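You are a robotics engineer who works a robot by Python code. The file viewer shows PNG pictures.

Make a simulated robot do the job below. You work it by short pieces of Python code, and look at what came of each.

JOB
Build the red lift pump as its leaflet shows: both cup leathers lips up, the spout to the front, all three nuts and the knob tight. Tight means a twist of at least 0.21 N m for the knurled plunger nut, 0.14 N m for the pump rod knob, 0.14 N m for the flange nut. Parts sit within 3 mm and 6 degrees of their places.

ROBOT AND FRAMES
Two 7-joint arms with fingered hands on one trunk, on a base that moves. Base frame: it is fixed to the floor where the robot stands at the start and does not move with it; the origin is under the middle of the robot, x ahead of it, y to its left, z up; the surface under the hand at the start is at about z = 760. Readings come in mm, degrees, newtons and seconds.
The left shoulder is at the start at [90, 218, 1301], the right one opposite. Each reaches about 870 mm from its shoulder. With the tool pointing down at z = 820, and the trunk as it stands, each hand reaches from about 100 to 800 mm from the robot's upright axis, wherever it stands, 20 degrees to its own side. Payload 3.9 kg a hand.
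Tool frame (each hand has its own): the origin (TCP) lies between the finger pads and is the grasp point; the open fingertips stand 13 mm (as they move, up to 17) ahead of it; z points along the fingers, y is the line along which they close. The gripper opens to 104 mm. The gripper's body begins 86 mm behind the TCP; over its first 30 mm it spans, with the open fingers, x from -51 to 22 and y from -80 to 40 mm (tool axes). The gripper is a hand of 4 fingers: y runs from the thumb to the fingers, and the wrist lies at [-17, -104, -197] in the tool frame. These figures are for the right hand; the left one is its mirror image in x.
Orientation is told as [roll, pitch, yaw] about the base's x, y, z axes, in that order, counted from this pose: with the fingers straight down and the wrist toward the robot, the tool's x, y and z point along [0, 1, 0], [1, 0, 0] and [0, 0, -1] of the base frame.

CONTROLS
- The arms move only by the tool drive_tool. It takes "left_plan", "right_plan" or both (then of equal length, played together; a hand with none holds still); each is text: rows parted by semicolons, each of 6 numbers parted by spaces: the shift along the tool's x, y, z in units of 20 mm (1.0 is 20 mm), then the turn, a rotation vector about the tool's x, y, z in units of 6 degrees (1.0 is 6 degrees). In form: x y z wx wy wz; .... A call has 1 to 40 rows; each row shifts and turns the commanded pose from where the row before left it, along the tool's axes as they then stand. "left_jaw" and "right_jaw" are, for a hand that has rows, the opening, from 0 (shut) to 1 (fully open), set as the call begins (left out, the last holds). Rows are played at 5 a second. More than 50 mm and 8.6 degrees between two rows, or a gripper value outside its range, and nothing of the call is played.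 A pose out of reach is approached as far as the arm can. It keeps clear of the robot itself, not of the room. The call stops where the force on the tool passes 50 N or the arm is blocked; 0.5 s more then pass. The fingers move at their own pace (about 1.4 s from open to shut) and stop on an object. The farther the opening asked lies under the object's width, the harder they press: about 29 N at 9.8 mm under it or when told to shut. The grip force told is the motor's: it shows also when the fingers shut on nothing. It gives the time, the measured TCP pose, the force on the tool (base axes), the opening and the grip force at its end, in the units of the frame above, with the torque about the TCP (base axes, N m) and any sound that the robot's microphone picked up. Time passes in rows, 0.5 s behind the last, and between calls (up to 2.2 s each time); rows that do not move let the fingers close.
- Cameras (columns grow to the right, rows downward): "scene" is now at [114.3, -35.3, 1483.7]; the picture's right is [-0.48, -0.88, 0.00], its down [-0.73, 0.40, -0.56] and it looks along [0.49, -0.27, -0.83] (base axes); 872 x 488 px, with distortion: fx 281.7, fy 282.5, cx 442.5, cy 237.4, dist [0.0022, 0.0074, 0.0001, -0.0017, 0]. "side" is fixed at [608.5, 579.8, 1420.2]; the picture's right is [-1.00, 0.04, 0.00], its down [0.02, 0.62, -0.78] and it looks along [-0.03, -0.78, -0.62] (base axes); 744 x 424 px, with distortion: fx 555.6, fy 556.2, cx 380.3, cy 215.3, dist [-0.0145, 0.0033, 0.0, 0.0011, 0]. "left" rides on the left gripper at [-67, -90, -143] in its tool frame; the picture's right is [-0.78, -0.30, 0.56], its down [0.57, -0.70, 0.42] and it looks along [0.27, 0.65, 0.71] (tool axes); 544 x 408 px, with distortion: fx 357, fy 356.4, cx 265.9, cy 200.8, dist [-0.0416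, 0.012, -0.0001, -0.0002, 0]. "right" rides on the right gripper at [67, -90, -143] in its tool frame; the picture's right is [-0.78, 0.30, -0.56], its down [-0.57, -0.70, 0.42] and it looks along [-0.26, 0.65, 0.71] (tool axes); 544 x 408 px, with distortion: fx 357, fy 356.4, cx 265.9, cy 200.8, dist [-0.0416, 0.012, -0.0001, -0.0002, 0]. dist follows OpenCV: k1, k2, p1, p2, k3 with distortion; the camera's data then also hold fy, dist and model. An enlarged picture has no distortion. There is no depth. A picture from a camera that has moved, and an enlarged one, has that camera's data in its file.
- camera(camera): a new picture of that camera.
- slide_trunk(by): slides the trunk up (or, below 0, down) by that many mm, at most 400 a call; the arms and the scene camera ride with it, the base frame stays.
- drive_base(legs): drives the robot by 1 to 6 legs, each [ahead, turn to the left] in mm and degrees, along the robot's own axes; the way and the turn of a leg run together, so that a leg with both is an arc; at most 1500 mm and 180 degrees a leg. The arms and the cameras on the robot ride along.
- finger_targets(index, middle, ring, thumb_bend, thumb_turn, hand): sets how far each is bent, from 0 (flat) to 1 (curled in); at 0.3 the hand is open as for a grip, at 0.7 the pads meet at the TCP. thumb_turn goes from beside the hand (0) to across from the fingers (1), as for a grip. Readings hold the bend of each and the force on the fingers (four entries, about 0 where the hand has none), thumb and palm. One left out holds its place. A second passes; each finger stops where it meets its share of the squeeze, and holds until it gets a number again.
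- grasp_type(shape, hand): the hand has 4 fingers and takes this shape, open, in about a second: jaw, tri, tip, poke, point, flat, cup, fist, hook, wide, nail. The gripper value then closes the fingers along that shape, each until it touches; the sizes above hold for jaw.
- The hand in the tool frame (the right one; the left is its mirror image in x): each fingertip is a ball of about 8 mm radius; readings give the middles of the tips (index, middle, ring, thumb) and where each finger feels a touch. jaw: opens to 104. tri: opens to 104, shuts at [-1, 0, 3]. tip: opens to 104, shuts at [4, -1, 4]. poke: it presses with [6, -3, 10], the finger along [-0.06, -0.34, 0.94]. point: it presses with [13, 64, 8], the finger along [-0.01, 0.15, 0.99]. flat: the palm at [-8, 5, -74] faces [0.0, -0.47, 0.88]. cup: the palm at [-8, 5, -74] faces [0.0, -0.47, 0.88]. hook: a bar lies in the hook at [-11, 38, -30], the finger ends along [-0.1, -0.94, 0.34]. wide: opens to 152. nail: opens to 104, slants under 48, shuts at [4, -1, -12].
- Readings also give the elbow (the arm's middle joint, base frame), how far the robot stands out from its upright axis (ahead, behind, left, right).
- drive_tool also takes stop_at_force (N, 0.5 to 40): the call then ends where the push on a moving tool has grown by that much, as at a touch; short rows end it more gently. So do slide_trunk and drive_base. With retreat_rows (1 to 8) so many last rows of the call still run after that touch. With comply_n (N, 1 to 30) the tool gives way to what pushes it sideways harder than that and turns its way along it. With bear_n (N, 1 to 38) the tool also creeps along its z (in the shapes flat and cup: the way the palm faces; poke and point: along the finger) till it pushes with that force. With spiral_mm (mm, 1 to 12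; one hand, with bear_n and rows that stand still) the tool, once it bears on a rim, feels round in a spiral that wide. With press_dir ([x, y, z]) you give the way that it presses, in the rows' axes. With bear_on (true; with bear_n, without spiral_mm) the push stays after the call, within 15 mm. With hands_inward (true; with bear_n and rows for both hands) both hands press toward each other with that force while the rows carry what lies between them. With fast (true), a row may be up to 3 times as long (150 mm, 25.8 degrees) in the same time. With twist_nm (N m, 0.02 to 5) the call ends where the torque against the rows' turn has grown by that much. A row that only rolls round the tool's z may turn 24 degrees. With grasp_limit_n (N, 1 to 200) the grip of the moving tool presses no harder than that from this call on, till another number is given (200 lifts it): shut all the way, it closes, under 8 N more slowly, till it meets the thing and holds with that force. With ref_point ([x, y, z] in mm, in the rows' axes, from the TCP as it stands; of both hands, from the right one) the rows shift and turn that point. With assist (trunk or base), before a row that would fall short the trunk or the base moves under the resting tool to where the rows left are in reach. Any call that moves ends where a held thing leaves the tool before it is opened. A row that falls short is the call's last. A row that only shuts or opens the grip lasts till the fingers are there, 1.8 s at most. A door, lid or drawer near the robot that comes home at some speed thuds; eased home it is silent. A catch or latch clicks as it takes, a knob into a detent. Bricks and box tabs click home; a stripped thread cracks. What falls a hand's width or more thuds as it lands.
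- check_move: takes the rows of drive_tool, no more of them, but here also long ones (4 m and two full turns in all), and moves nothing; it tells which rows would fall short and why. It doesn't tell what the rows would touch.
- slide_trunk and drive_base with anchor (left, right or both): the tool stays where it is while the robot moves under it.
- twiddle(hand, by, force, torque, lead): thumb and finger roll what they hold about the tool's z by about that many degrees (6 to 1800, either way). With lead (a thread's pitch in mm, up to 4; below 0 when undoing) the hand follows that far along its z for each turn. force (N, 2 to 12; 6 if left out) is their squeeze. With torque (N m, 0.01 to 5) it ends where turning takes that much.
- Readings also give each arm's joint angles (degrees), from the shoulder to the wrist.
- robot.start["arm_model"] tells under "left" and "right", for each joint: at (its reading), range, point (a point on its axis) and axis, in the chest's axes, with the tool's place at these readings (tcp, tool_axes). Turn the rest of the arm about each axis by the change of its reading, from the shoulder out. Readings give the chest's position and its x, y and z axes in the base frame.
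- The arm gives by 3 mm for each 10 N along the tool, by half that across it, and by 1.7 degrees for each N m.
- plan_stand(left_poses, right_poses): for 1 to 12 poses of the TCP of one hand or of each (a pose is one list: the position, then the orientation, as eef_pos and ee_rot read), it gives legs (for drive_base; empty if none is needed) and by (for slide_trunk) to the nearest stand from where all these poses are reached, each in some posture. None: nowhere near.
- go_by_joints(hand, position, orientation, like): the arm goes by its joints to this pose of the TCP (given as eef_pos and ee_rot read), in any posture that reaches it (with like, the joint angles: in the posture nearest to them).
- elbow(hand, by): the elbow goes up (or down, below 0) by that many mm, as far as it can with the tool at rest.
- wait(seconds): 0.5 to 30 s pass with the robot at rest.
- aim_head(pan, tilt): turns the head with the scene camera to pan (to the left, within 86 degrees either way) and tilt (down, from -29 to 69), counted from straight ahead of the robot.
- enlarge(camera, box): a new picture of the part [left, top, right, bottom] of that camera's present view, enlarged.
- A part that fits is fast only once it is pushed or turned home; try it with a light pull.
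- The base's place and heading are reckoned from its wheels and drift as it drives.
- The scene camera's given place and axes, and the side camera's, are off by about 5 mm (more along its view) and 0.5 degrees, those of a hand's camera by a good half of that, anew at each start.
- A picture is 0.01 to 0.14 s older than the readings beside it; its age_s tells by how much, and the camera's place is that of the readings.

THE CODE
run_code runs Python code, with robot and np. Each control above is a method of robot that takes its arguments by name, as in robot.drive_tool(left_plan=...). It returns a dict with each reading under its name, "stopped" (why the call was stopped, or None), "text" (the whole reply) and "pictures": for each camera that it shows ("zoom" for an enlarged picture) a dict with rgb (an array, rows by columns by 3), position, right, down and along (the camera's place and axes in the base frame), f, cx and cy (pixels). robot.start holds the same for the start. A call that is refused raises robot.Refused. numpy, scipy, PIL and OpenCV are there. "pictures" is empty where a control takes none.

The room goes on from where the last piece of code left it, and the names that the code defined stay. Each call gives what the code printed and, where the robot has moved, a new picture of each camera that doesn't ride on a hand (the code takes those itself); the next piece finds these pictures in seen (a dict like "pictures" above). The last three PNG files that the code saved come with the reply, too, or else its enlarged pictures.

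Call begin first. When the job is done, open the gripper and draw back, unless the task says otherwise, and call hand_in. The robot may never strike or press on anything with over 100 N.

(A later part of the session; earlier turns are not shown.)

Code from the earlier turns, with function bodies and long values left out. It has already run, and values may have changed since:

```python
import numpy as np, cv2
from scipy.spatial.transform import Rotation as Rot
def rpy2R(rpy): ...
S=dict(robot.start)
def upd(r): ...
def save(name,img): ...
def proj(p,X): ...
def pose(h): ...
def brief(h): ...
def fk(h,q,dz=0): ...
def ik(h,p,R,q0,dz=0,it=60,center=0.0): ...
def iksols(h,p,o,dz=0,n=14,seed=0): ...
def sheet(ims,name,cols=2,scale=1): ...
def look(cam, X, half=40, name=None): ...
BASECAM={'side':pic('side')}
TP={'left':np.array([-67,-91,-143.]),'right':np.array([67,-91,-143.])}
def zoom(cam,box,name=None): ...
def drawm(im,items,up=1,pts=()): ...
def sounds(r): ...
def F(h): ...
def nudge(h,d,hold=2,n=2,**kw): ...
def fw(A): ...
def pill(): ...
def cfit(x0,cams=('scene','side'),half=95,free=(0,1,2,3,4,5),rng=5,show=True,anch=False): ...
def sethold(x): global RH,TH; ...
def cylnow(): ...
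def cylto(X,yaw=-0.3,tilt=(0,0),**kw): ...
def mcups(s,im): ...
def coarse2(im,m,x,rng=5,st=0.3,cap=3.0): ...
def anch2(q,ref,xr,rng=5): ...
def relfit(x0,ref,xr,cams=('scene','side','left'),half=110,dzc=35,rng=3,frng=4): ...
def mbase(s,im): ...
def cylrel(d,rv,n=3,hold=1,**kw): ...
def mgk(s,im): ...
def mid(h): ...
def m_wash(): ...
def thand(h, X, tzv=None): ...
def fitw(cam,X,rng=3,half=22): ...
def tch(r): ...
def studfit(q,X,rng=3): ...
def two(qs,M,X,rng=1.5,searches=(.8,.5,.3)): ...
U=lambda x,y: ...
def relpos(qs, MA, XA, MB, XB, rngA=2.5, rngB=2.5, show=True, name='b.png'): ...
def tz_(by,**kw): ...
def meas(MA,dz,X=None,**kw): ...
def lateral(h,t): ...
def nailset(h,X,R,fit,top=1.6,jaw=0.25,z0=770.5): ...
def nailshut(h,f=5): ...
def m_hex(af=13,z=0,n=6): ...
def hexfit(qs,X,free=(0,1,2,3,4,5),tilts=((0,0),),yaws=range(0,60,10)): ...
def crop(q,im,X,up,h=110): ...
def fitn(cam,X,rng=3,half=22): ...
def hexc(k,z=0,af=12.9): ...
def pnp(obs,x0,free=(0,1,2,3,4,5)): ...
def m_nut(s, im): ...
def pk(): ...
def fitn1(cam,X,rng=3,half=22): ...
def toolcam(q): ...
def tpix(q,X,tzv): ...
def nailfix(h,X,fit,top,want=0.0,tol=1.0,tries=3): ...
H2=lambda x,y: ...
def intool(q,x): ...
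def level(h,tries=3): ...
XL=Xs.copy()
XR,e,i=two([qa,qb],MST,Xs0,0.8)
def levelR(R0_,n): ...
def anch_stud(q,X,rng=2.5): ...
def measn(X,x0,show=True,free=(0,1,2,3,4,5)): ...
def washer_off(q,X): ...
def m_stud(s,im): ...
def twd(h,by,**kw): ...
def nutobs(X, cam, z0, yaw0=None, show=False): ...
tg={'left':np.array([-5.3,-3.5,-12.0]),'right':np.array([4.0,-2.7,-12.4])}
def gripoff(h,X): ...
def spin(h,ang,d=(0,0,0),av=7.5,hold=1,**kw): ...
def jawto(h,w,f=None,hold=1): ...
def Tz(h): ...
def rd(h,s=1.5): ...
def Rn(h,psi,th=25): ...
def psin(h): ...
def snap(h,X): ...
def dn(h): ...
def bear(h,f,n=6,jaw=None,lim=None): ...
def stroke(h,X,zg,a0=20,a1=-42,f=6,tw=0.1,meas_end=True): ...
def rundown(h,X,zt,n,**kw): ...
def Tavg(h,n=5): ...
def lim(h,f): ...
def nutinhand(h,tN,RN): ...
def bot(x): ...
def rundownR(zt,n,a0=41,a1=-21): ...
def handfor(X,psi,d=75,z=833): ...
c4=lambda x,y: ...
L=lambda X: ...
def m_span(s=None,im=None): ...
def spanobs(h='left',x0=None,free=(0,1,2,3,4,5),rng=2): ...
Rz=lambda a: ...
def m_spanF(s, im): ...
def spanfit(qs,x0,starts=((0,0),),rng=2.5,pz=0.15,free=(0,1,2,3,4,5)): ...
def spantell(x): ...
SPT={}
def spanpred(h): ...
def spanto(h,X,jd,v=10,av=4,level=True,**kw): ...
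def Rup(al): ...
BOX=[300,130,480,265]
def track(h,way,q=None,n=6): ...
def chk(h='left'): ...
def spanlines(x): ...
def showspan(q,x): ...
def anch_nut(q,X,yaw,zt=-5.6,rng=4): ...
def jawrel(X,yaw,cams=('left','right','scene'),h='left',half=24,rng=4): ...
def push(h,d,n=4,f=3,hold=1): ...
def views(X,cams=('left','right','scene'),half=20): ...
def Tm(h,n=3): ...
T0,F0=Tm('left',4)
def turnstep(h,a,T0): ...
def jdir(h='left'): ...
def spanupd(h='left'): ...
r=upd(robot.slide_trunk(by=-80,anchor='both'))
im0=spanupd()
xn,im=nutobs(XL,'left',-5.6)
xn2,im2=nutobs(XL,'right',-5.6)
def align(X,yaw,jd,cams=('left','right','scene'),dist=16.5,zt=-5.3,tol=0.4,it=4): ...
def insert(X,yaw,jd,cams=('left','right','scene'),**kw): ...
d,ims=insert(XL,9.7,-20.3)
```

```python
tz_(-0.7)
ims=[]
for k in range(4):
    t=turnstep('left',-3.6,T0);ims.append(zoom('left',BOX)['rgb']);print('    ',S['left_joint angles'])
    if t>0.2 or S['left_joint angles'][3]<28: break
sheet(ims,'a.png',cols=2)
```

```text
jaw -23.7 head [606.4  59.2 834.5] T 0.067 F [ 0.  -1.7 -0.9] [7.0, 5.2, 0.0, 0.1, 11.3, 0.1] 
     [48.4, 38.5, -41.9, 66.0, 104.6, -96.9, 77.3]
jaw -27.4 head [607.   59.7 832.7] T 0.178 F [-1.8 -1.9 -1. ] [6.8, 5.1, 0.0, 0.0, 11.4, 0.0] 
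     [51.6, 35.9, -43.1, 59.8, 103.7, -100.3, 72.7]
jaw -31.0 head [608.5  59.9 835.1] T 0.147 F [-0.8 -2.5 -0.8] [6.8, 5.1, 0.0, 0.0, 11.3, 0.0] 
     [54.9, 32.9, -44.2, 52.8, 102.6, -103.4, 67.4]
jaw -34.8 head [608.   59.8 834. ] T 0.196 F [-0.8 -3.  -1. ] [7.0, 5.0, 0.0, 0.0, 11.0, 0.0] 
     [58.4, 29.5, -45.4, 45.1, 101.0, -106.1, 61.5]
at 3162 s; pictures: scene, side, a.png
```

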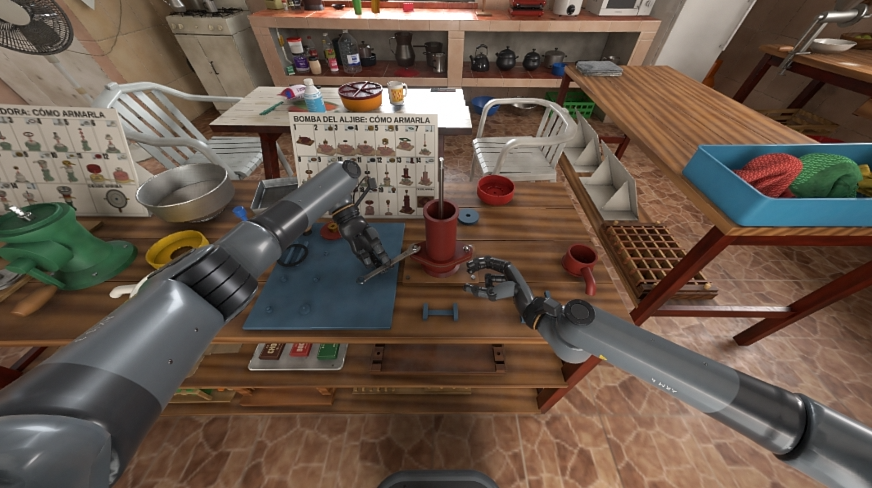

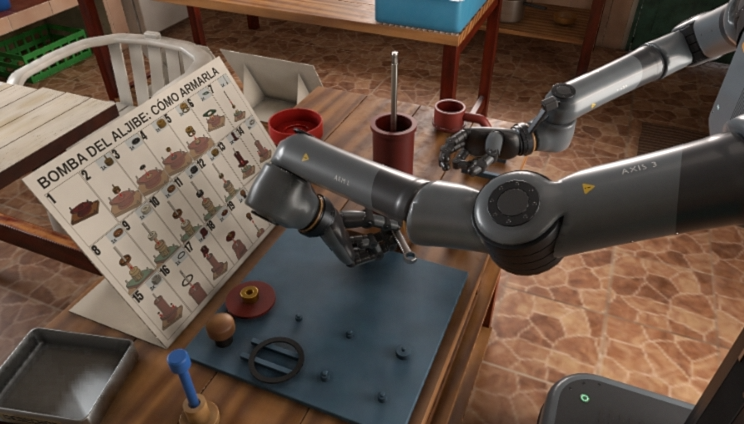

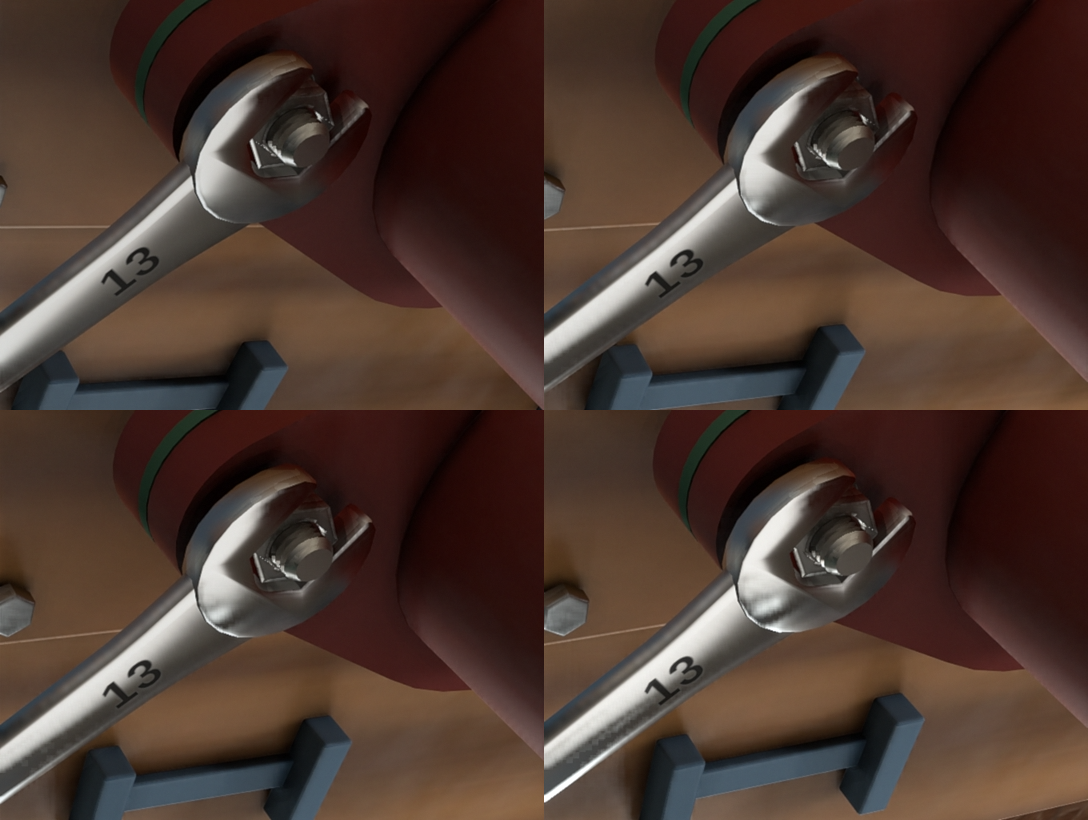

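```python
ims=[]
t,f=Tm('left',4);print('now',round(t-T0,3),f.round(1))
for k in range(2):
    t=turnstep('left',-2.6,T0);ims.append(zoom('left',BOX)['rgb']);t,f=Tm('left',3);print('    ',round(t-T0,3),S['left_joint angles'])
    if t>0.3 or S['left_joint angles'][3]<28: break
ims.append(look('scene',XL+[-20,20,0],40)['rgb'][40:450,164:708]);ims.append(look('right',XL,15)['rgb'])
sheet(ims,'a.png',cols=2)
```

```text
now 0.197 [-0.8 -2.8 -0.7]
jaw -37.7 head [606.5  60.1 834.5] T 0.19 F [-1.2 -2.4 -0.7] [6.3, 5.4, 0.1, 0.0, 11.3, 0.0] 
     0.195 [62.2, 25.5, -46.5, 35.8, 99.3, -108.2, 55.3]
jaw -40.0 head [607.5  59.9 834.2] T 0.164 F [-0.5 -3.2 -0.9] [6.6, 5.2, 0.1, 0.0, 11.2, 0.1] 
     0.151 [66.9, 20.6, -47.4, 24.5, 96.7, -110.0, 48.4]
at 3171 s; pictures: scene, side, a.png
```

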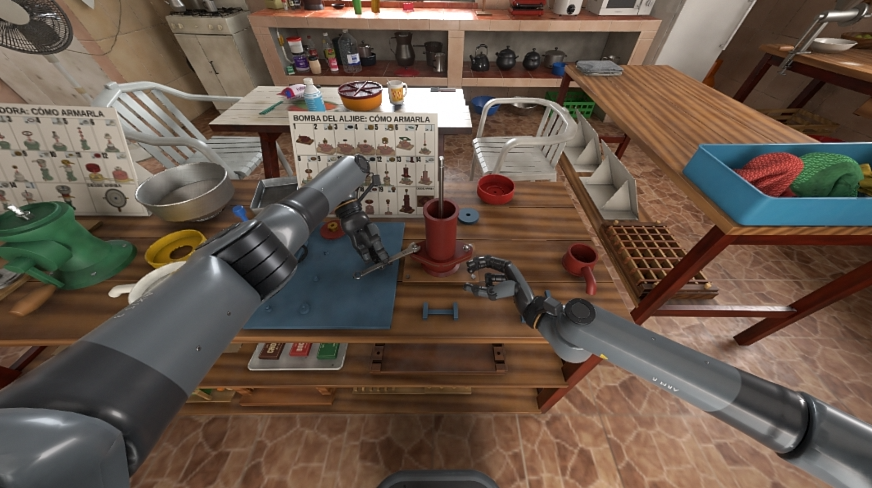

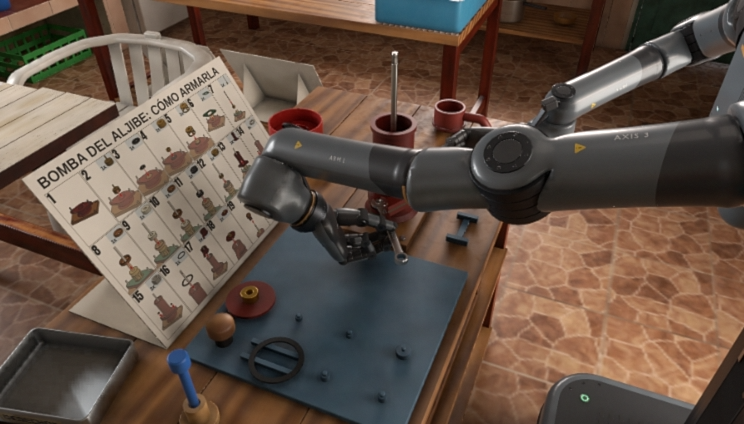

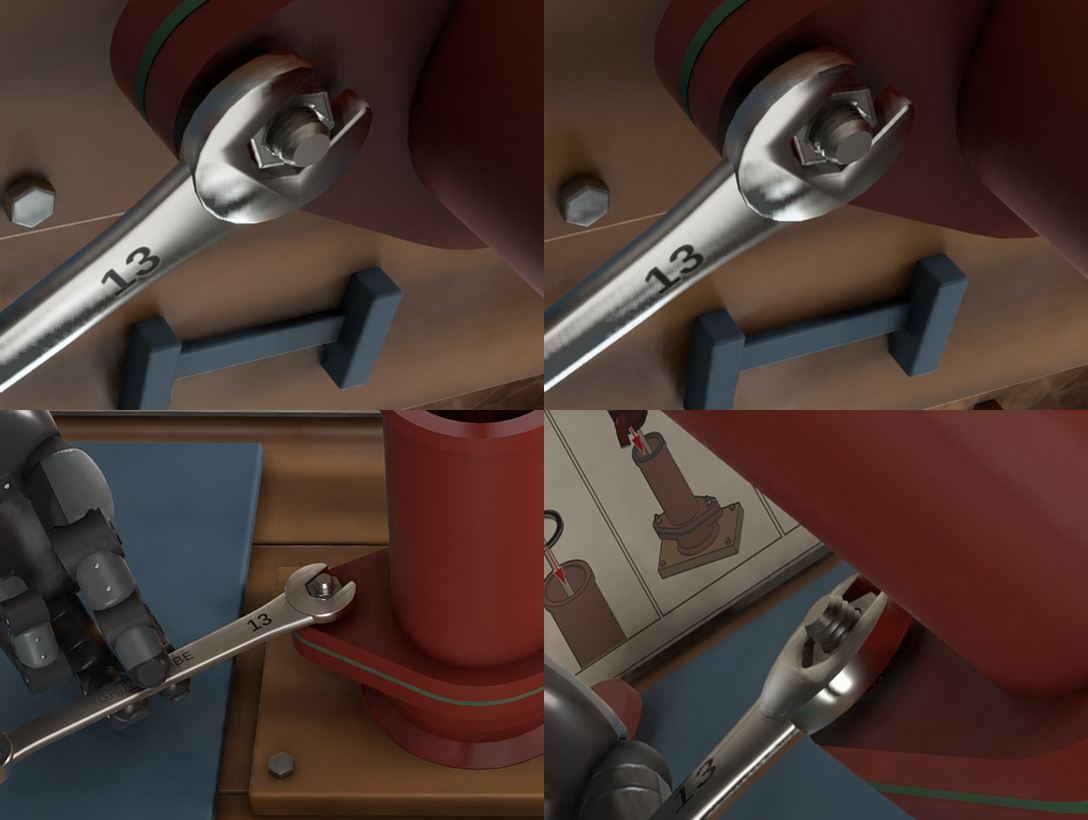

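```python
r=spin('left',3.0,av=1,hold=1);t,f=Tm('left',3);print('unloaded',round(t,3),f.round(1))
im0=spanupd()
r=push('left',-20*fw(jdir()),n=6,f=4)
t,f=Tm('left',4);print('free',round(t,3),f.round(1))
im0=spanupd()
xn,im=nutobs(XL,'left',-5.6);xn2,im2=nutobs(XL,'right',-5.6)
print(tch(S))
sheet([im0,im,im2,look('scene',pose('left')[0],25)['rgb'][40:450,164:708]],'a.png',cols=2)
```

```text
unloaded 0.029 [-0.5  0.4 -0.8]
  in tool [-81.1   0.6  -0.6] 95 0.05  head [606.6  60.8 834.7] jaw dir -43.5 ring end up -0.6 roll -0.9
left p [543.6 138.5 831.2] rpy [-24.6  82.5  13.3] F [ 0.5  0.4 -1. ] T [0.01 0.   0.03] w 0.9 gf 13.3 ff [6.6, 4.9, 0.1, 0.1, 10.7, 0.0] stop: None
free -0.029 [ 0.1  0.2 -1. ]
  in tool [-81.    1.4   1.7] 106 0.05  head [592.1  72.7 833.2] jaw dir -36.2 ring end up -1.3 roll -0.4
  nut top -5.47 yaw 54.2 0.7 (array([1.2, 0.2, 0. ]), 94, 0.09)
  nut top -5.32 yaw 53.4 0.76 (array([0.7, 0.1, 0. ]), 97, 0.05)
['left_touch: [[-8.1, 2.5, 3.1], [11.8, 1.4, 2.8], -, [1.5, -2.1, 2.9]]']
at 3178 s; pictures: scene, side, a.png
```

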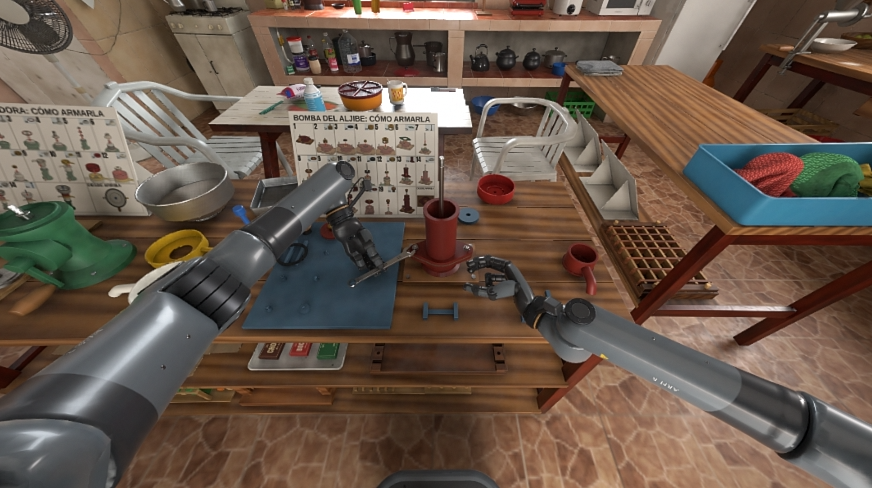

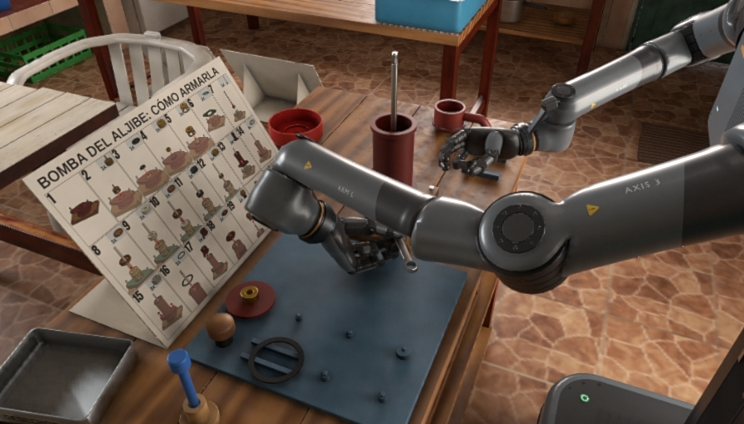

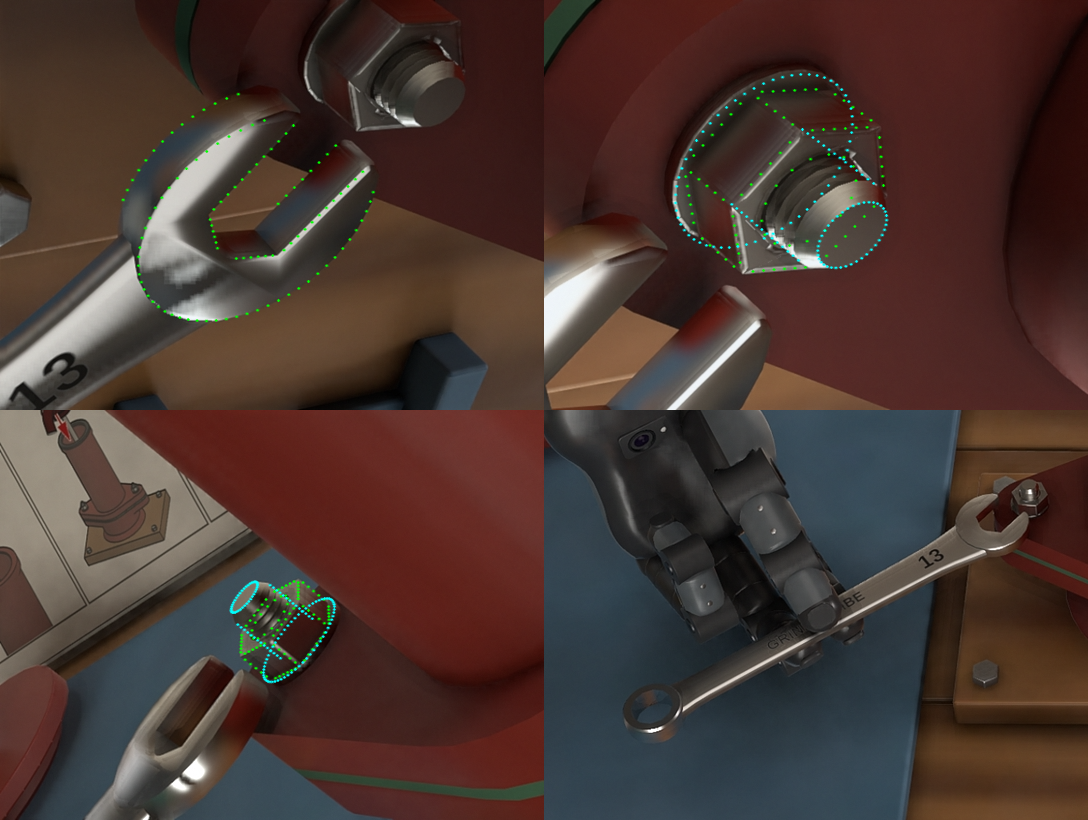

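```python
for jd in (-15,5,23.8):
    r=spanto('left',XL+[0,0,-4.5]-22*fw(jd),jd,v=8,av=5,stop_at_force=3)
    if r.get('stopped'): raise RuntimeError('touch')
im0=spanupd()
spanto('left',XL+[0,0,-5.0]-18*fw(23.8),23.8,v=5,stop_at_force=3)
d,ims=insert(XL,53.8,23.8)
sheet(ims,'a.png',cols=3)
```

```text
at [584.7  65.4 833.9] F [ 0.6  0.4 -0.2] [36.3, 42.7, -33.0, 83.9, 101.1, -93.7, 90.9] 
  at [583.   58.4 832.8] F [-0.1  0.5 -1.1] [23.5, 47.1, -30.0, 104.0, 94.5, -75.7, 112.8] 
  at [585.6  48.7 832.5] F [ 0.8  0.  -0.8] [15.7, 46.6, -32.4, 117.3, 76.5, -60.8, 138.0] 
  in tool [-81.    1.4  -1.1] 100 0.06  head [584.4  53.  834.3] jaw dir 24.6 ring end up 0.5 roll 0.3
  at [590.2  51.2 834.8] F [ 0.3  0.1 -1.5] [16.5, 46.6, -32.5, 116.6, 76.7, -61.2, 137.3] 
    left (array([0.8, 0.7, 0. ]), 95, 0.08) [-17.9  -8.9  -4.2] 92 0.07
    right (array([0.5, 0.2, 0. ]), 89, 0.06) [-19.   -9.8  -3.4] 77 0.11
    scene (array([-0.1,  0.2,  0. ]), 66, 0.14) [-18.6  -8.7  -3.4] 82 0.11
  jaw - stud top [-18.02  -8.62  -3.97] [0.05, 0.01, 0.06]
  along -20.0 side -0.62 up 1.33 jaw 24.2
    left (array([1.3, 1. , 0. ]), 104, 0.05) [-15.   -5.2  -4.7] 94 0.07
    right (array([-2.2, -2.4,  0. ]), 85, 0.05) [-15.2  -7.2  -5.1] 83 0.11
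    scene (array([-0.1,  0.1,  0. ]), 64, 0.16) [-15.1  -6.3  -5.1] 73 0.13
  jaw - stud top [-14.65  -6.32  -5.55] [0.11, 0.15, 0.04]
  along -16.0 side 0.13 up -0.25 jaw 24.2
left p [526.4  49.7 832. ] rpy [-17.9  83.2  79. ] F [-0.5 -0.  -0.7] T [0.02 0.03 0.01] w 0.4 gf 13.2 ff [6.5, 5.0, 0.0, 0.0, 10.8, 0.0] stop: None
    left (array([2.3, 0.4, 0. ]), 88, 0.06) [-1.7  0.  -4.5] 91 0.09
    right (array([-2.2, -2.5,  0. ]), 76, 0.05) [-2.2 -1.3 -4.6] 61 0.13
    scene (array([-0. ,  0.1,  0. ]), 57, 0.14) [-2.1 -0.7 -4.6] 56 0.17
  jaw - stud top [-1.61 -0.59 -5.01] [0.05, 0.12, 0.11]
at 3189 s; pictures: scene, side, a.png
```

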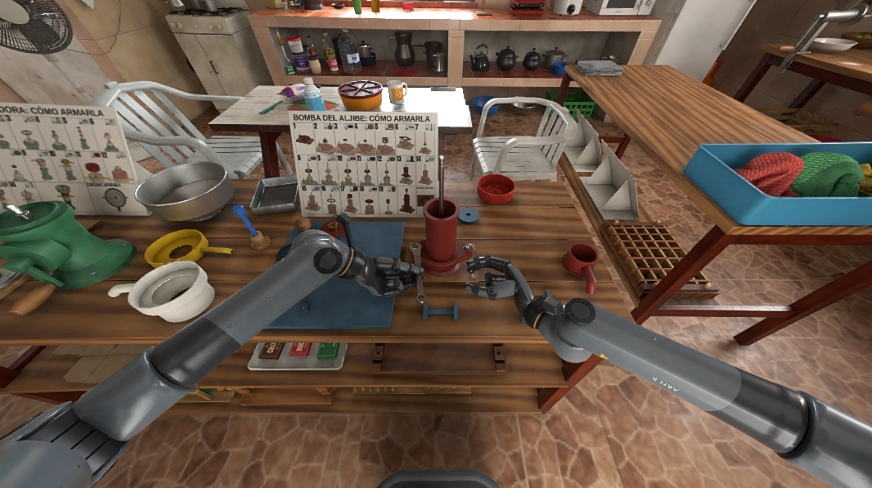

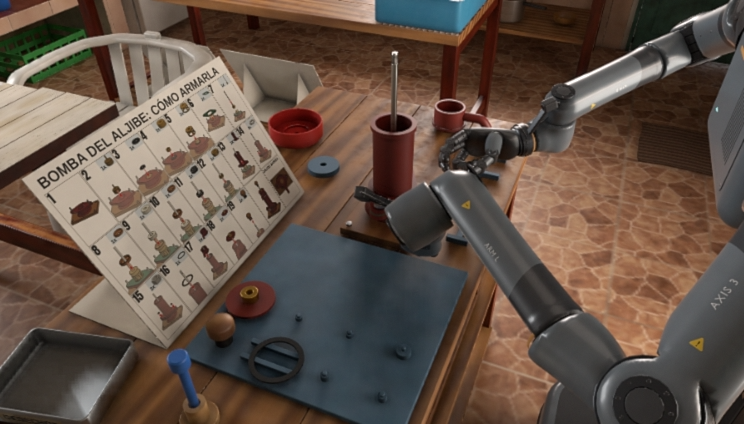

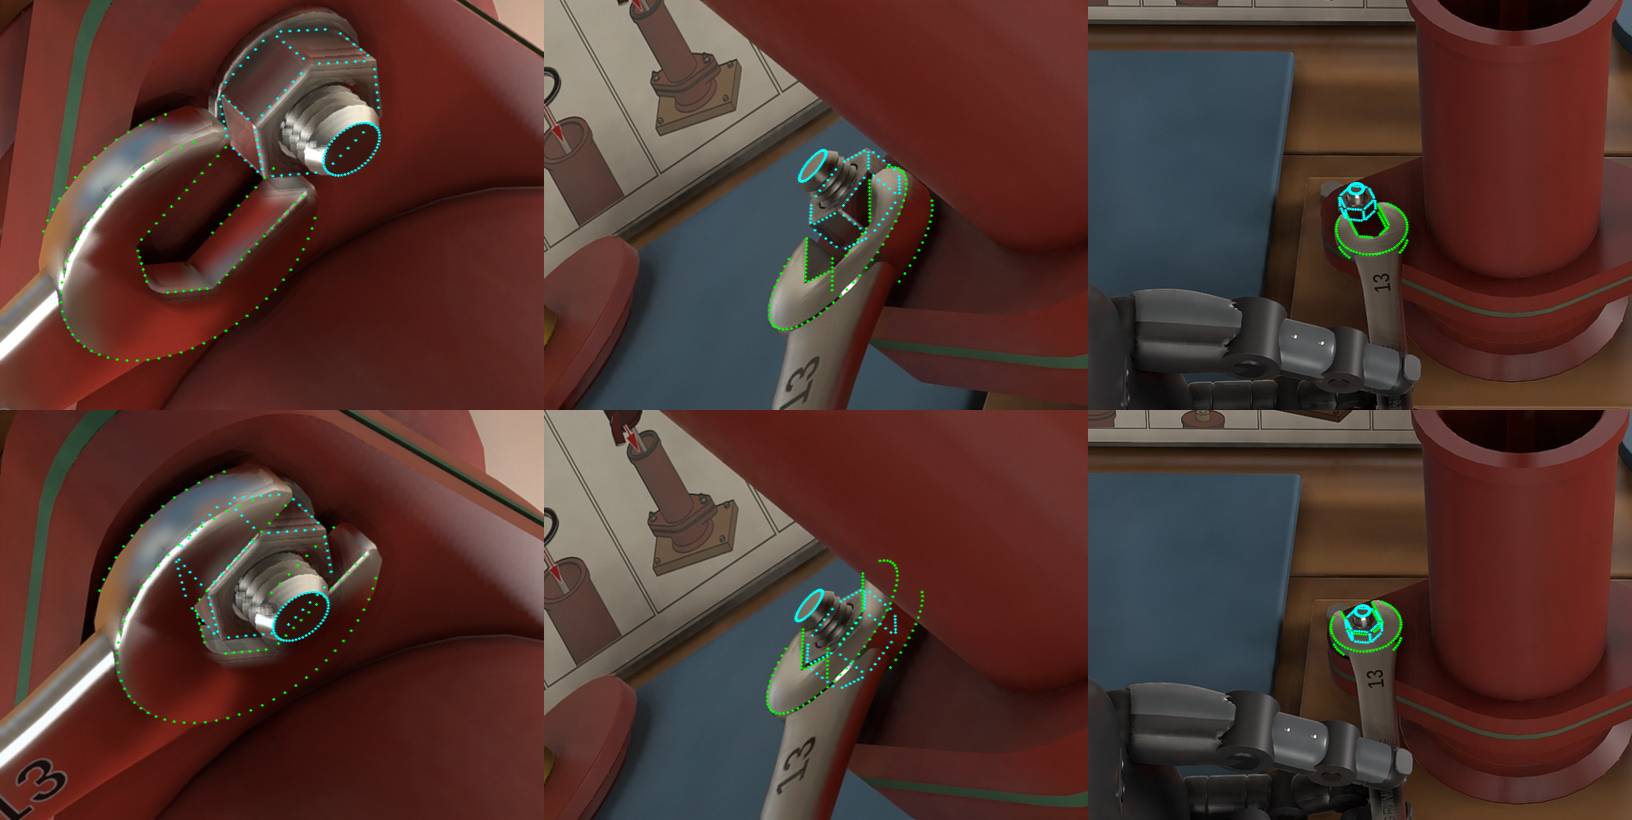

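```python
tg['left']=SPT['left'][0]+SPT['left'][1]@np.array([1.6,0,0])
def Tm(h,n=3):
    v=[];f=[]
    for k in range(n):
        r=upd(robot.wait(seconds=0.5));sounds(r);v.append(Tz(h));f.append(F(h))
    return np.mean(v),np.mean(f,0)
T0=0.0;ims=[]
for k in range(9):
    t=turnstep('left',-4,T0);ims.append(zoom('left',BOX)['rgb'])
    if t>0.3: break
sheet(ims,'a.png',cols=3)
```

```text
jaw 19.7 head [607.   59.9 834.2] T 0.252 F [-1.  -2.6 -0.8] [6.2, 5.0, 0.0, 0.0, 10.6, 0.0] 
jaw 16.0 head [605.7  58.8 835.4] T 0.241 F [ 0.5 -2.6 -0.9] [6.4, 5.1, 0.0, 0.0, 10.9, 0.0] 
jaw 11.7 head [606.4  58.  836.3] T 0.232 F [ 1.1 -2.8 -1.1] [6.5, 5.0, 0.0, 0.1, 10.8, 0.1] 
jaw 7.8 head [605.3  58.5 835.2] T 0.281 F [ 0.4 -3.2 -0.8] [6.4, 4.9, 0.0, 0.0, 10.7, 0.1] 
jaw 4.1 head [605.7  59.8 835.2] T 0.256 F [ 0.8 -3.2 -0.9] [6.4, 5.0, 0.0, 0.1, 10.7, 0.0] 
jaw -0.2 head [605.3  60.4 834.9] T 0.267 F [ 1.2 -3.4 -0.6] [6.5, 4.9, 0.0, 0.0, 10.8, 0.0] 
jaw -4.0 head [605.5  59.7 834.5] T 0.245 F [ 0.8 -3.2 -0.4] [6.4, 5.0, 0.0, 0.1, 10.9, 0.0] 
jaw -8.0 head [606.8  61.  834. ] T 0.24 F [ 1.  -3.3 -0.7] [6.2, 5.1, 0.1, 0.0, 10.9, 0.0] 
jaw -12.1 head [606.4  59.8 834.7] T 0.232 F [ 0.1 -3.4 -1.1] [6.7, 4.5, 0.1, 0.1, 10.4, 0.0]
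at 3208 s; pictures: scene, side, a.png
```

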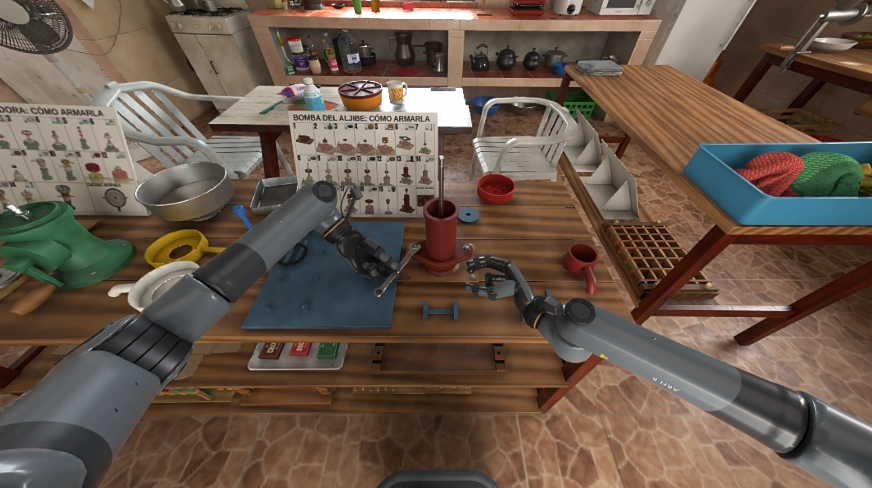

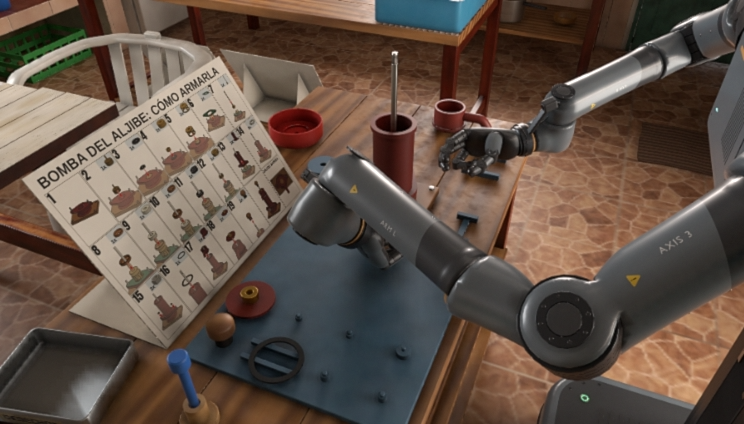

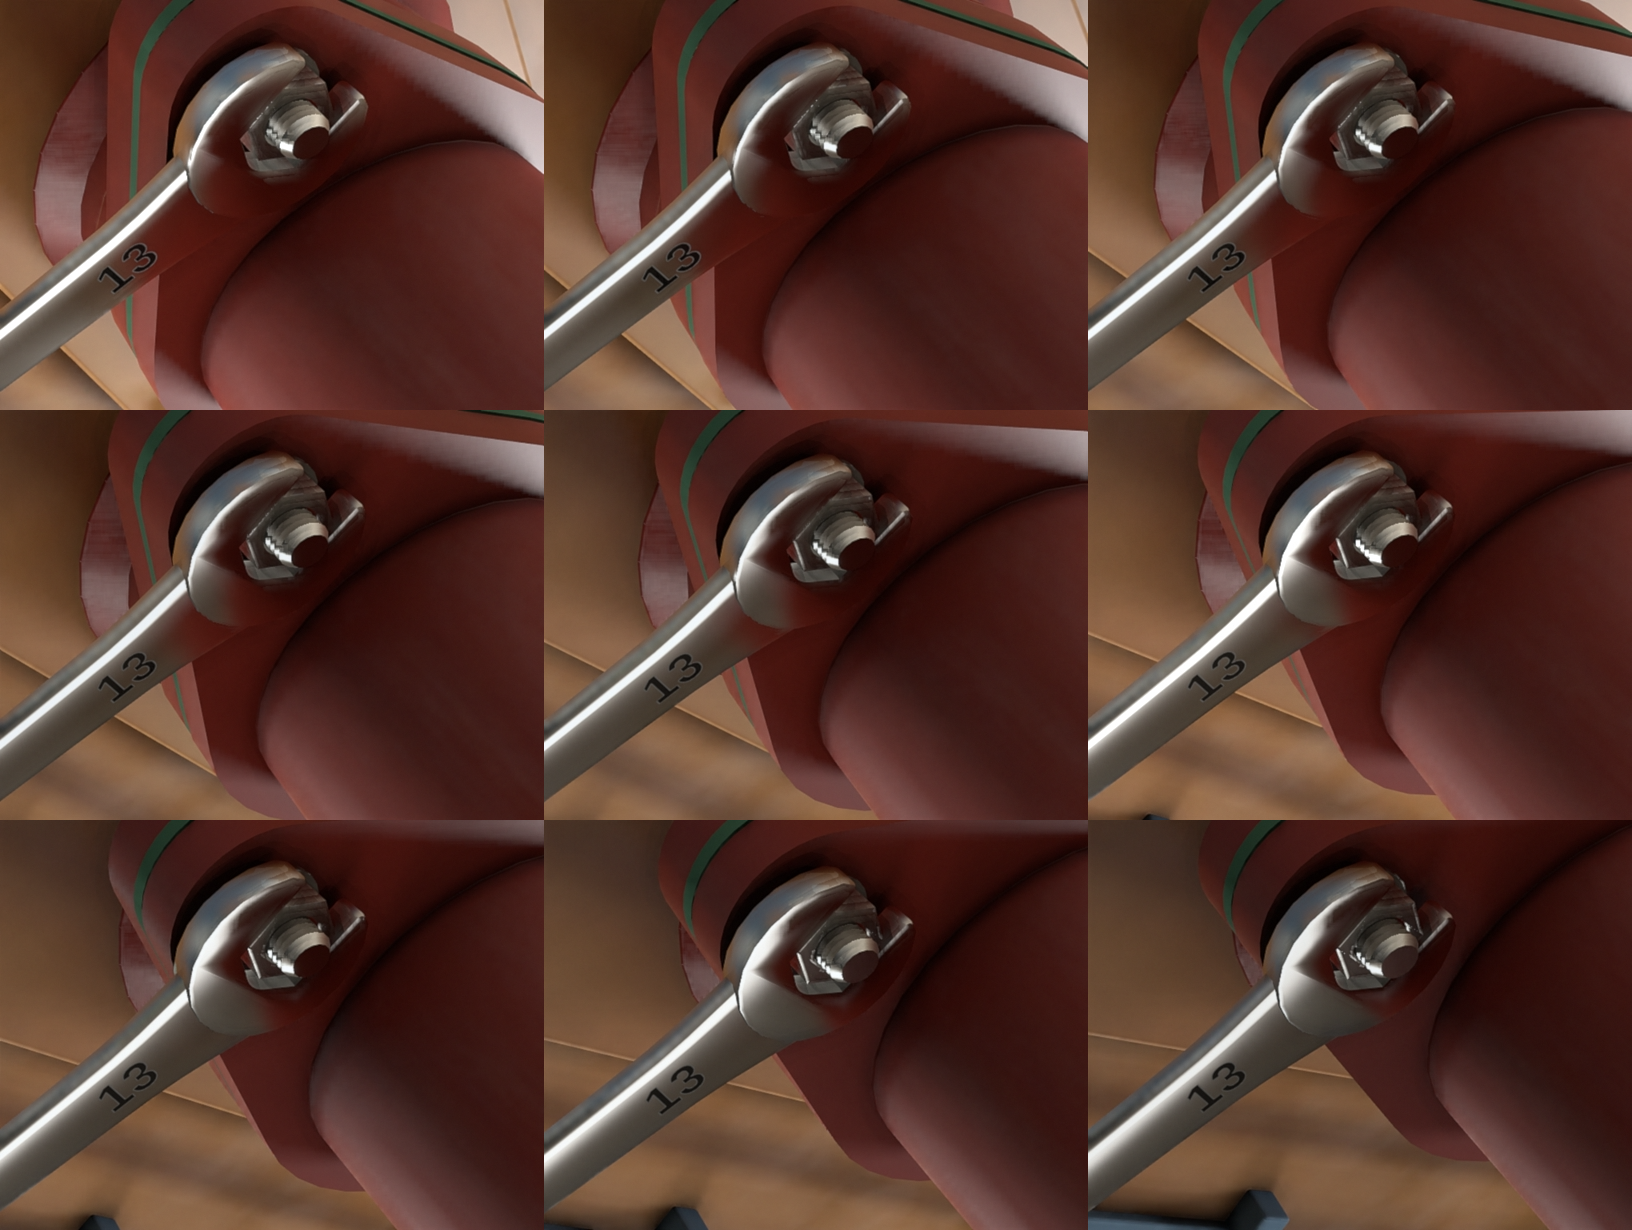

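```python
r=spin('left',2.5,av=1,hold=1);t,f=Tm('left',2);print('unloaded',round(t,3),f.round(1))
r=push('left',-22*fw(jdir()),n=6,f=4)
t,f=Tm('left',4);print('free',round(t,3),f.round(1))
im0=spanupd()
xn,im=nutobs(XL,'left',-5.6);xn2,im2=nutobs(XL,'right',-5.6)
print(tch(S))
sheet([im0,im,im2,look('right',XL+[0,0,-12],14)['rgb']],'a.png',cols=2)
```

```text
unloaded -0.0 [-0.4  0.  -0.8]
left p [512.4 100.6 831.7] rpy [-20.9  83.4  42.6] F [ 0.3 -0.2 -0.9] T [ 0.01  0.   -0.03] w 0.3 gf 13.2 ff [6.6, 4.9, 0.0, 0.0, 10.8, 0.0] stop: None
free 0.01 [-0.1 -0.1 -0.8]
  in tool [-81.1   2.3   0.8] 100 0.05  head [585.   63.8 831.7] jaw dir -8.9 ring end up 0.1 roll 0.7
  nut top -5.45 yaw 21.9 0.62 (array([3.2, 2.4, 0. ]), 97, 0.08)
  nut top -5.53 yaw 19.4 0.74 (array([-2.2, -2.5,  0. ]), 95, 0.04)
['left_touch: [[-8.9, 2.4, 2.0], [11.1, 2.1, 3.3], -, [1.0, -1.9, 2.8]]']
at 3213 s; pictures: scene, side, a.png
```

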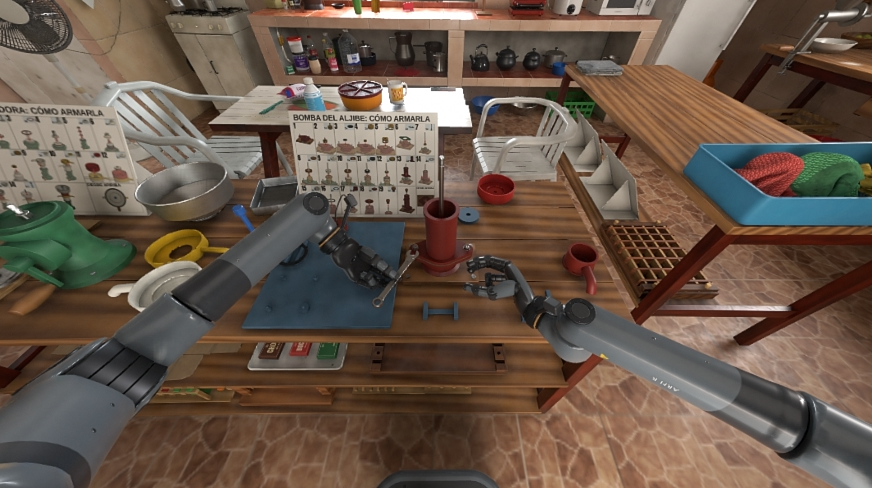

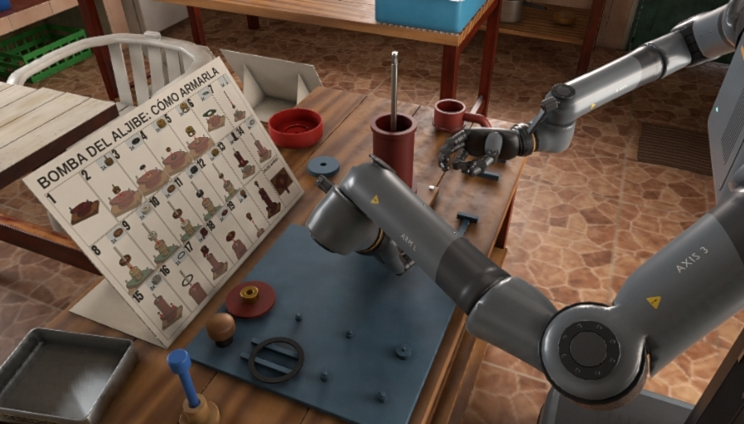

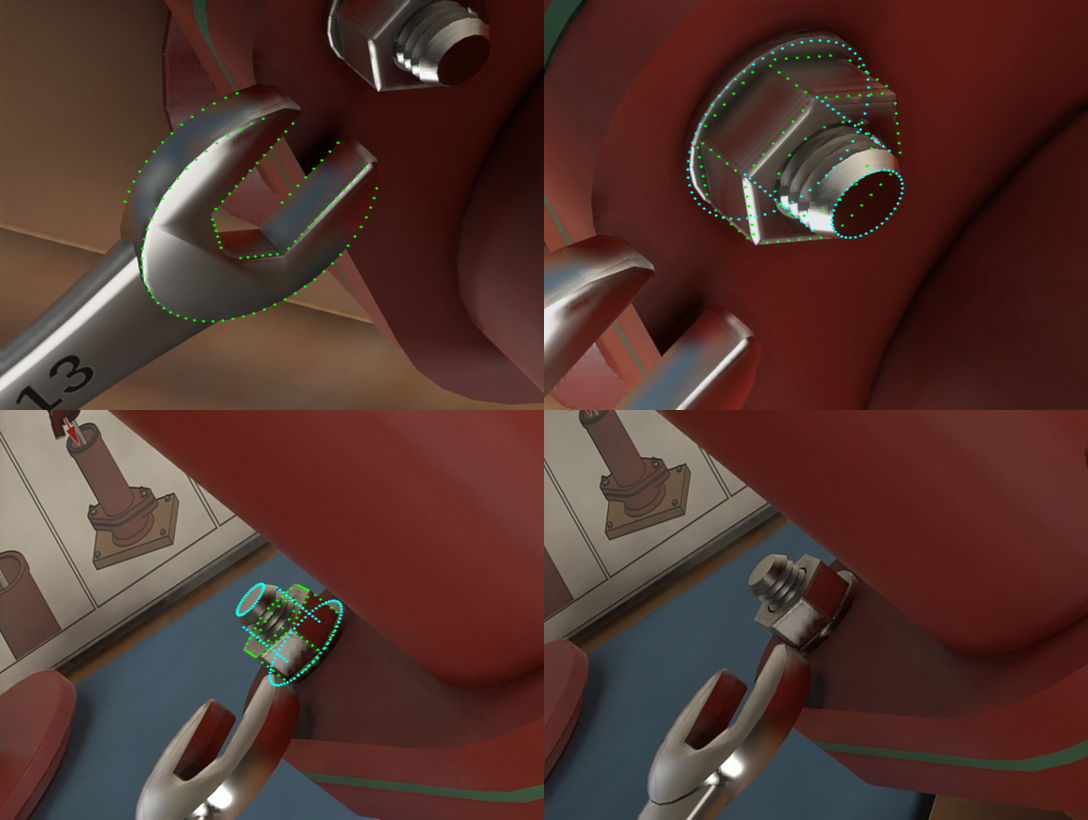

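```python
t,Rt=SPT['left']
def toolfor(X,jd,back=0,dz=0):
    R1=Rz(jd)@Rt.T;return X+[0,0,-5.3+dz]-back*fw(jd)-R1@t,R1
for dz in (0,40,90,140):
  print('dz',dz)
  for jd in (105,85,65,45,30):
    p1,R1=toolfor(XR,jd);print('  ',jd,p1.round(0),[(q.round(0).tolist(),round(m),pts[3].round(0).tolist()) for q,m,pts in iksols('left',p1,R1,dz=dz,n=10)[:1]])
print(S['chest position'])
save('a.png',im)
```

```text
dz 0
   105 [ 602. -150.  833.] [([70.0, 6.0, -93.0, 78.0, 22.0, -76.0, -79.0], 29, [350.0, 169.0, 1042.0])]
   85 [ 575. -143.  833.] [([65.0, 20.0, -93.0, 96.0, 14.0, -65.0, -91.0], 43, [351.0, 244.0, 1036.0])]
   65 [ 551. -128.  833.] [([67.0, 34.0, -97.0, 106.0, 13.0, -47.0, -101.0], 38, [349.0, 308.0, 1065.0])]
   45 [ 534. -105.  833.] [([52.0, 42.0, -68.0, 96.0, -119.0, 35.0, 1.0], 45, [307.0, 359.0, 1027.0])]
   30 [527. -85. 833.] [([58.0, 48.0, -79.0, 91.0, -80.0, 28.0, -42.0], 53, [312.0, 377.0, 1061.0])]
dz 40
   105 [ 602. -150.  833.] [([62.0, 3.0, -90.0, 71.0, 14.0, -73.0, -82.0], 26, [327.0, 163.0, 1043.0])]
   85 [ 575. -143.  833.] [([58.0, 17.0, -92.0, 89.0, 8.0, -62.0, -93.0], 40, [332.0, 239.0, 1041.0])]
   65 [ 551. -128.  833.] [([61.0, 31.0, -97.0, 100.0, 8.0, -44.0, -101.0], 44, [338.0, 302.0, 1075.0])]
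   45 [ 534. -105.  833.] [([46.0, 38.0, -67.0, 91.0, -121.0, 33.0, -4.0], 43, [295.0, 351.0, 1040.0])]
   30 [527. -85. 833.] [([35.0, 36.0, -54.0, 86.0, -99.0, 43.0, -47.0], 58, [257.0, 356.0, 1002.0])]
dz 90
   105 [ 602. -150.  833.] [([53.0, -3.0, -88.0, 59.0, 5.0, -67.0, -84.0], 20, [295.0, 147.0, 1057.0])]
   85 [ 575. -143.  833.] [([50.0, 13.0, -90.0, 80.0, 1.0, -57.0, -95.0], 36, [306.0, 228.0, 1055.0])]
   65 [ 551. -128.  833.] [([55.0, 27.0, -97.0, 91.0, 2.0, -40.0, -101.0], 50, [321.0, 292.0, 1090.0])]
   45 [ 534. -105.  833.] [([42.0, 34.0, -67.0, 84.0, -120.0, 28.0, -12.0], 44, [280.0, 337.0, 1062.0])]
   30 [527. -85. 833.] [([39.0, 36.0, -66.0, 78.0, -88.0, 32.0, -55.0], 59, [271.0, 350.0, 1061.0])]
dz 140
   105 [ 602. -150.  833.] [([47.0, -10.0, -87.0, 44.0, -1.0, -59.0, -83.0], 13, [266.0, 120.0, 1090.0])]
   85 [ 575. -143.  833.] [([44.0, 8.0, -88.0, 68.0, -6.0, -51.0, -95.0], 31, [278.0, 211.0, 1077.0])]
   65 [ 551. -128.  833.] [([49.0, 23.0, -96.0, 81.0, -5.0, -35.0, -100.0], 46, [302.0, 277.0, 1108.0])]
   45 [ 534. -105.  833.] [([39.0, 29.0, -69.0, 74.0, -115.0, 22.0, -21.0], 49, [272.0, 319.0, 1094.0])]
   30 [527. -85. 833.] [([36.0, 31.0, -67.0, 69.0, -83.0, 30.0, -67.0], 54, [260.0, 329.0, 1087.0])]
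[0.1, -0.1, 1146.8]
at 3213 s; pictures: a.png
```

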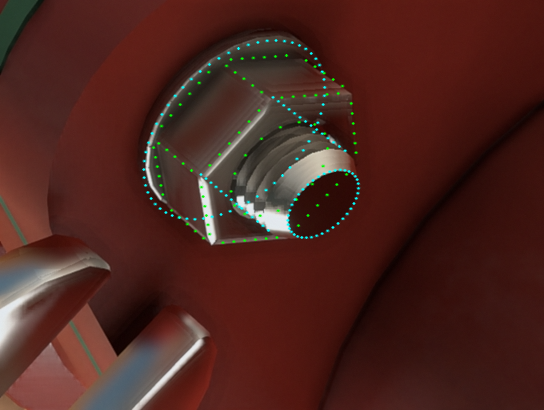

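```python
def camproj(h,p,R,X):
    b=dict(BASECAM[h]);b['position']=p+R@b['tp'];b['right'],b['down'],b['along']=(R@b['tR'].T).T;return proj(b,X),b['position']
for tilt in (0,20,35):
  for yaw in (70,90):
    R1=Rot.from_rotvec(np.radians(tilt)*fw(yaw-90)).as_matrix()@rpy2R([0,0,yaw])
    p1=np.array([620,-320,1090.])-R1@TP['right'];print(tilt,yaw,p1.round(0),camproj('right',p1,R1,XR)[0].round(0),[(q.round(0).tolist(),round(m)) for q,m,pts in iksols('right',p1,R1,dz=40,n=8)[:1]])
print(S['right_joint angles'],S['left_joint angles'])
# changeover of the left arm, straight in its joints
pa,Ra=np.array([470,150,930.]),Rup(-100)
qa_,e,m,_=ik('left',pa,Ra,S['left_joint angles'],40);print(qa_.round(0))
pb,Rb=toolfor(XR+[-110,20,100],75);qb_,e,m,_=ik('left',pb,Rb,[58,17,-92,89,8,-62,-93],40);print(pb.round(0),qb_.round(0),e)
for s in np.linspace(0,1,11):
    P_,R_,pts,_=fk('left',qa_+(qb_-qa_)*s,40);print(round(s,1),P_.round(0),(P_+R_@t).round(0),(P_+R_@[72,0,3]).round(0),(P_+R_@TP['left']).round(0))
```

```text
0 70 [ 714. -257.  947.] [95. 70.] [([73.0, 44.0, -78.0, 24.0, -45.0, 74.0, 94.0], 22)]
0 90 [ 687. -229.  947.] [187. 119.] [([75.0, 40.0, -81.0, 20.0, -43.0, 85.0, 79.0], 18)]
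20 70 [ 729. -217.  987.] [  4. 181.] [([70.0, 46.0, -76.0, 28.0, -25.0, 71.0, 88.0], 26)]
20 90 [ 687. -186.  987.] [108. 226.] [([74.0, 39.0, -87.0, 19.0, -18.0, 88.0, 75.0], 17)]
35 70 [ 737. -196. 1025.] [-89. 277.] [([68.0, 46.0, -74.0, 31.0, -11.0, 70.0, 82.0], 29)]
35 90 [ 687. -163. 1025.] [ 38. 319.] [([74.0, 38.0, -93.0, 19.0, 2.0, 92.0, 73.0], 17)]
[9.1, 63.8, -42.1, 123.3, 131.5, 10.8, 4.2] [32.5, 43.9, -31.5, 89.3, 100.2, -89.3, 95.7]
[ 14.  58. -16. 110. 110. -80. 110.]
[ 452. -117.  933.] [ 59.  32. -91. 126.   8. -77. -97.] 4.309278635728951e-05
0.0 [470. 150. 930.] [550. 135. 928.] [399. 160. 930.] [ 561.  279. 1021.]
0.1 [454. 121. 904.] [521.  81. 925.] [393. 154. 882.] [ 543.  212. 1034.]
0.2 [439. 100. 878.] [477.  38. 914.] [405. 152. 843.] [ 507.  152. 1039.]
0.3 [431.  85. 855.] [429.  13. 893.] [432. 147. 818.] [ 461.  107. 1034.]
0.4 [433.  75. 838.] [391.  10. 864.] [469. 131. 811.] [ 415.   81. 1019.]
0.5 [444.  63. 830.] [373.  24. 836.] [507.  97. 821.] [ 381.   72. 1001.]
0.6 [461.  45. 834.] [382.  42. 817.] [532.  47. 844.] [364.  73. 986.]
0.7 [478.  17. 849.] [413.  53. 817.] [537. -16. 875.] [365.  75. 980.]
0.8 [486. -22. 874.] [455.  43. 838.] [517. -81. 903.] [376.  66. 989.]
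0.9 [479. -69. 904.] [488.   8. 880.] [ 473. -138.  923.] [ 384.   43. 1012.]
1.0 [ 452. -117.  933.] [496. -49. 934.] [ 416. -179.  930.] [ 376.    7. 1043.]
at 3213 s; pictures: none, as the robot has not moved
```

```python
pa,Ra=np.array([450,150,930.]),rpy2R([0,0,0])
qa_,e,m,_=ik('left',pa,Ra,[8,34,-41,130,3,-88,53],40);print(qa_.round(0),e)
pb,Rb=toolfor(XR+[-110,50,110],75);qb_,e,m,_=ik('left',pb,Rb,[58,17,-92,89,8,-62,-93],40);print(pb.round(0),qb_.round(0),e)
WAY=[]
for s in np.linspace(0,1,9):
    P_,R_,pts,_=fk('left',qa_+(qb_-qa_)*s,40);WAY.append((P_,R_));print(round(s,2),P_.round(0),(P_+R_@t).round(0),(P_+R_@[72,0,3]).round(0),(P_+R_@TP['left']).round(0),pts[3].round(0))
```

```text
[  8.  37. -32. 141.  10. -97.  50.] 0.00033181741968287025
[452. -87. 943.] [ 59.  39. -91. 132.   8. -76. -97.] 3.8569465544433376e-05
0.0 [450. 150. 930.] [452.  69. 929.] [450. 222. 927.] [ 359.   83. 1073.] [135. 384. 954.]
0.12 [454. 115. 934.] [426.  41. 916.] [481. 181. 947.] [ 331.   62. 1058.] [165. 380. 960.]
0.25 [458.  84. 939.] [408.  31. 903.] [505. 131. 968.] [ 311.   57. 1043.] [194. 375. 970.]
0.38 [463.  54. 945.] [403.  33. 894.] [519.  73. 987.] [ 302.   61. 1030.] [221. 370. 983.]
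0.5 [467.  24. 951.] [413.  38. 892.] [ 518.   12. 1000.] [ 306.   69. 1023.] [246. 365. 998.]
0.62 [469.  -6. 956.] [432.  39. 898.] [ 504.  -47. 1003.] [ 320.   75. 1024.] [ 269.  358. 1016.]
0.75 [467. -36. 957.] [457.  30. 912.] [479. -97. 994.] [ 340.   72. 1031.] [ 291.  352. 1035.]
0.88 [461. -64. 953.] [480.  11. 929.] [ 447. -132.  973.] [ 360.   59. 1042.] [ 309.  346. 1057.]
1.0 [452. -87. 943.] [496. -19. 944.] [ 416. -149.  940.] [ 376.   37. 1053.] [ 326.  339. 1081.]
at 3213 s; pictures: none, as the robot has not moved
```

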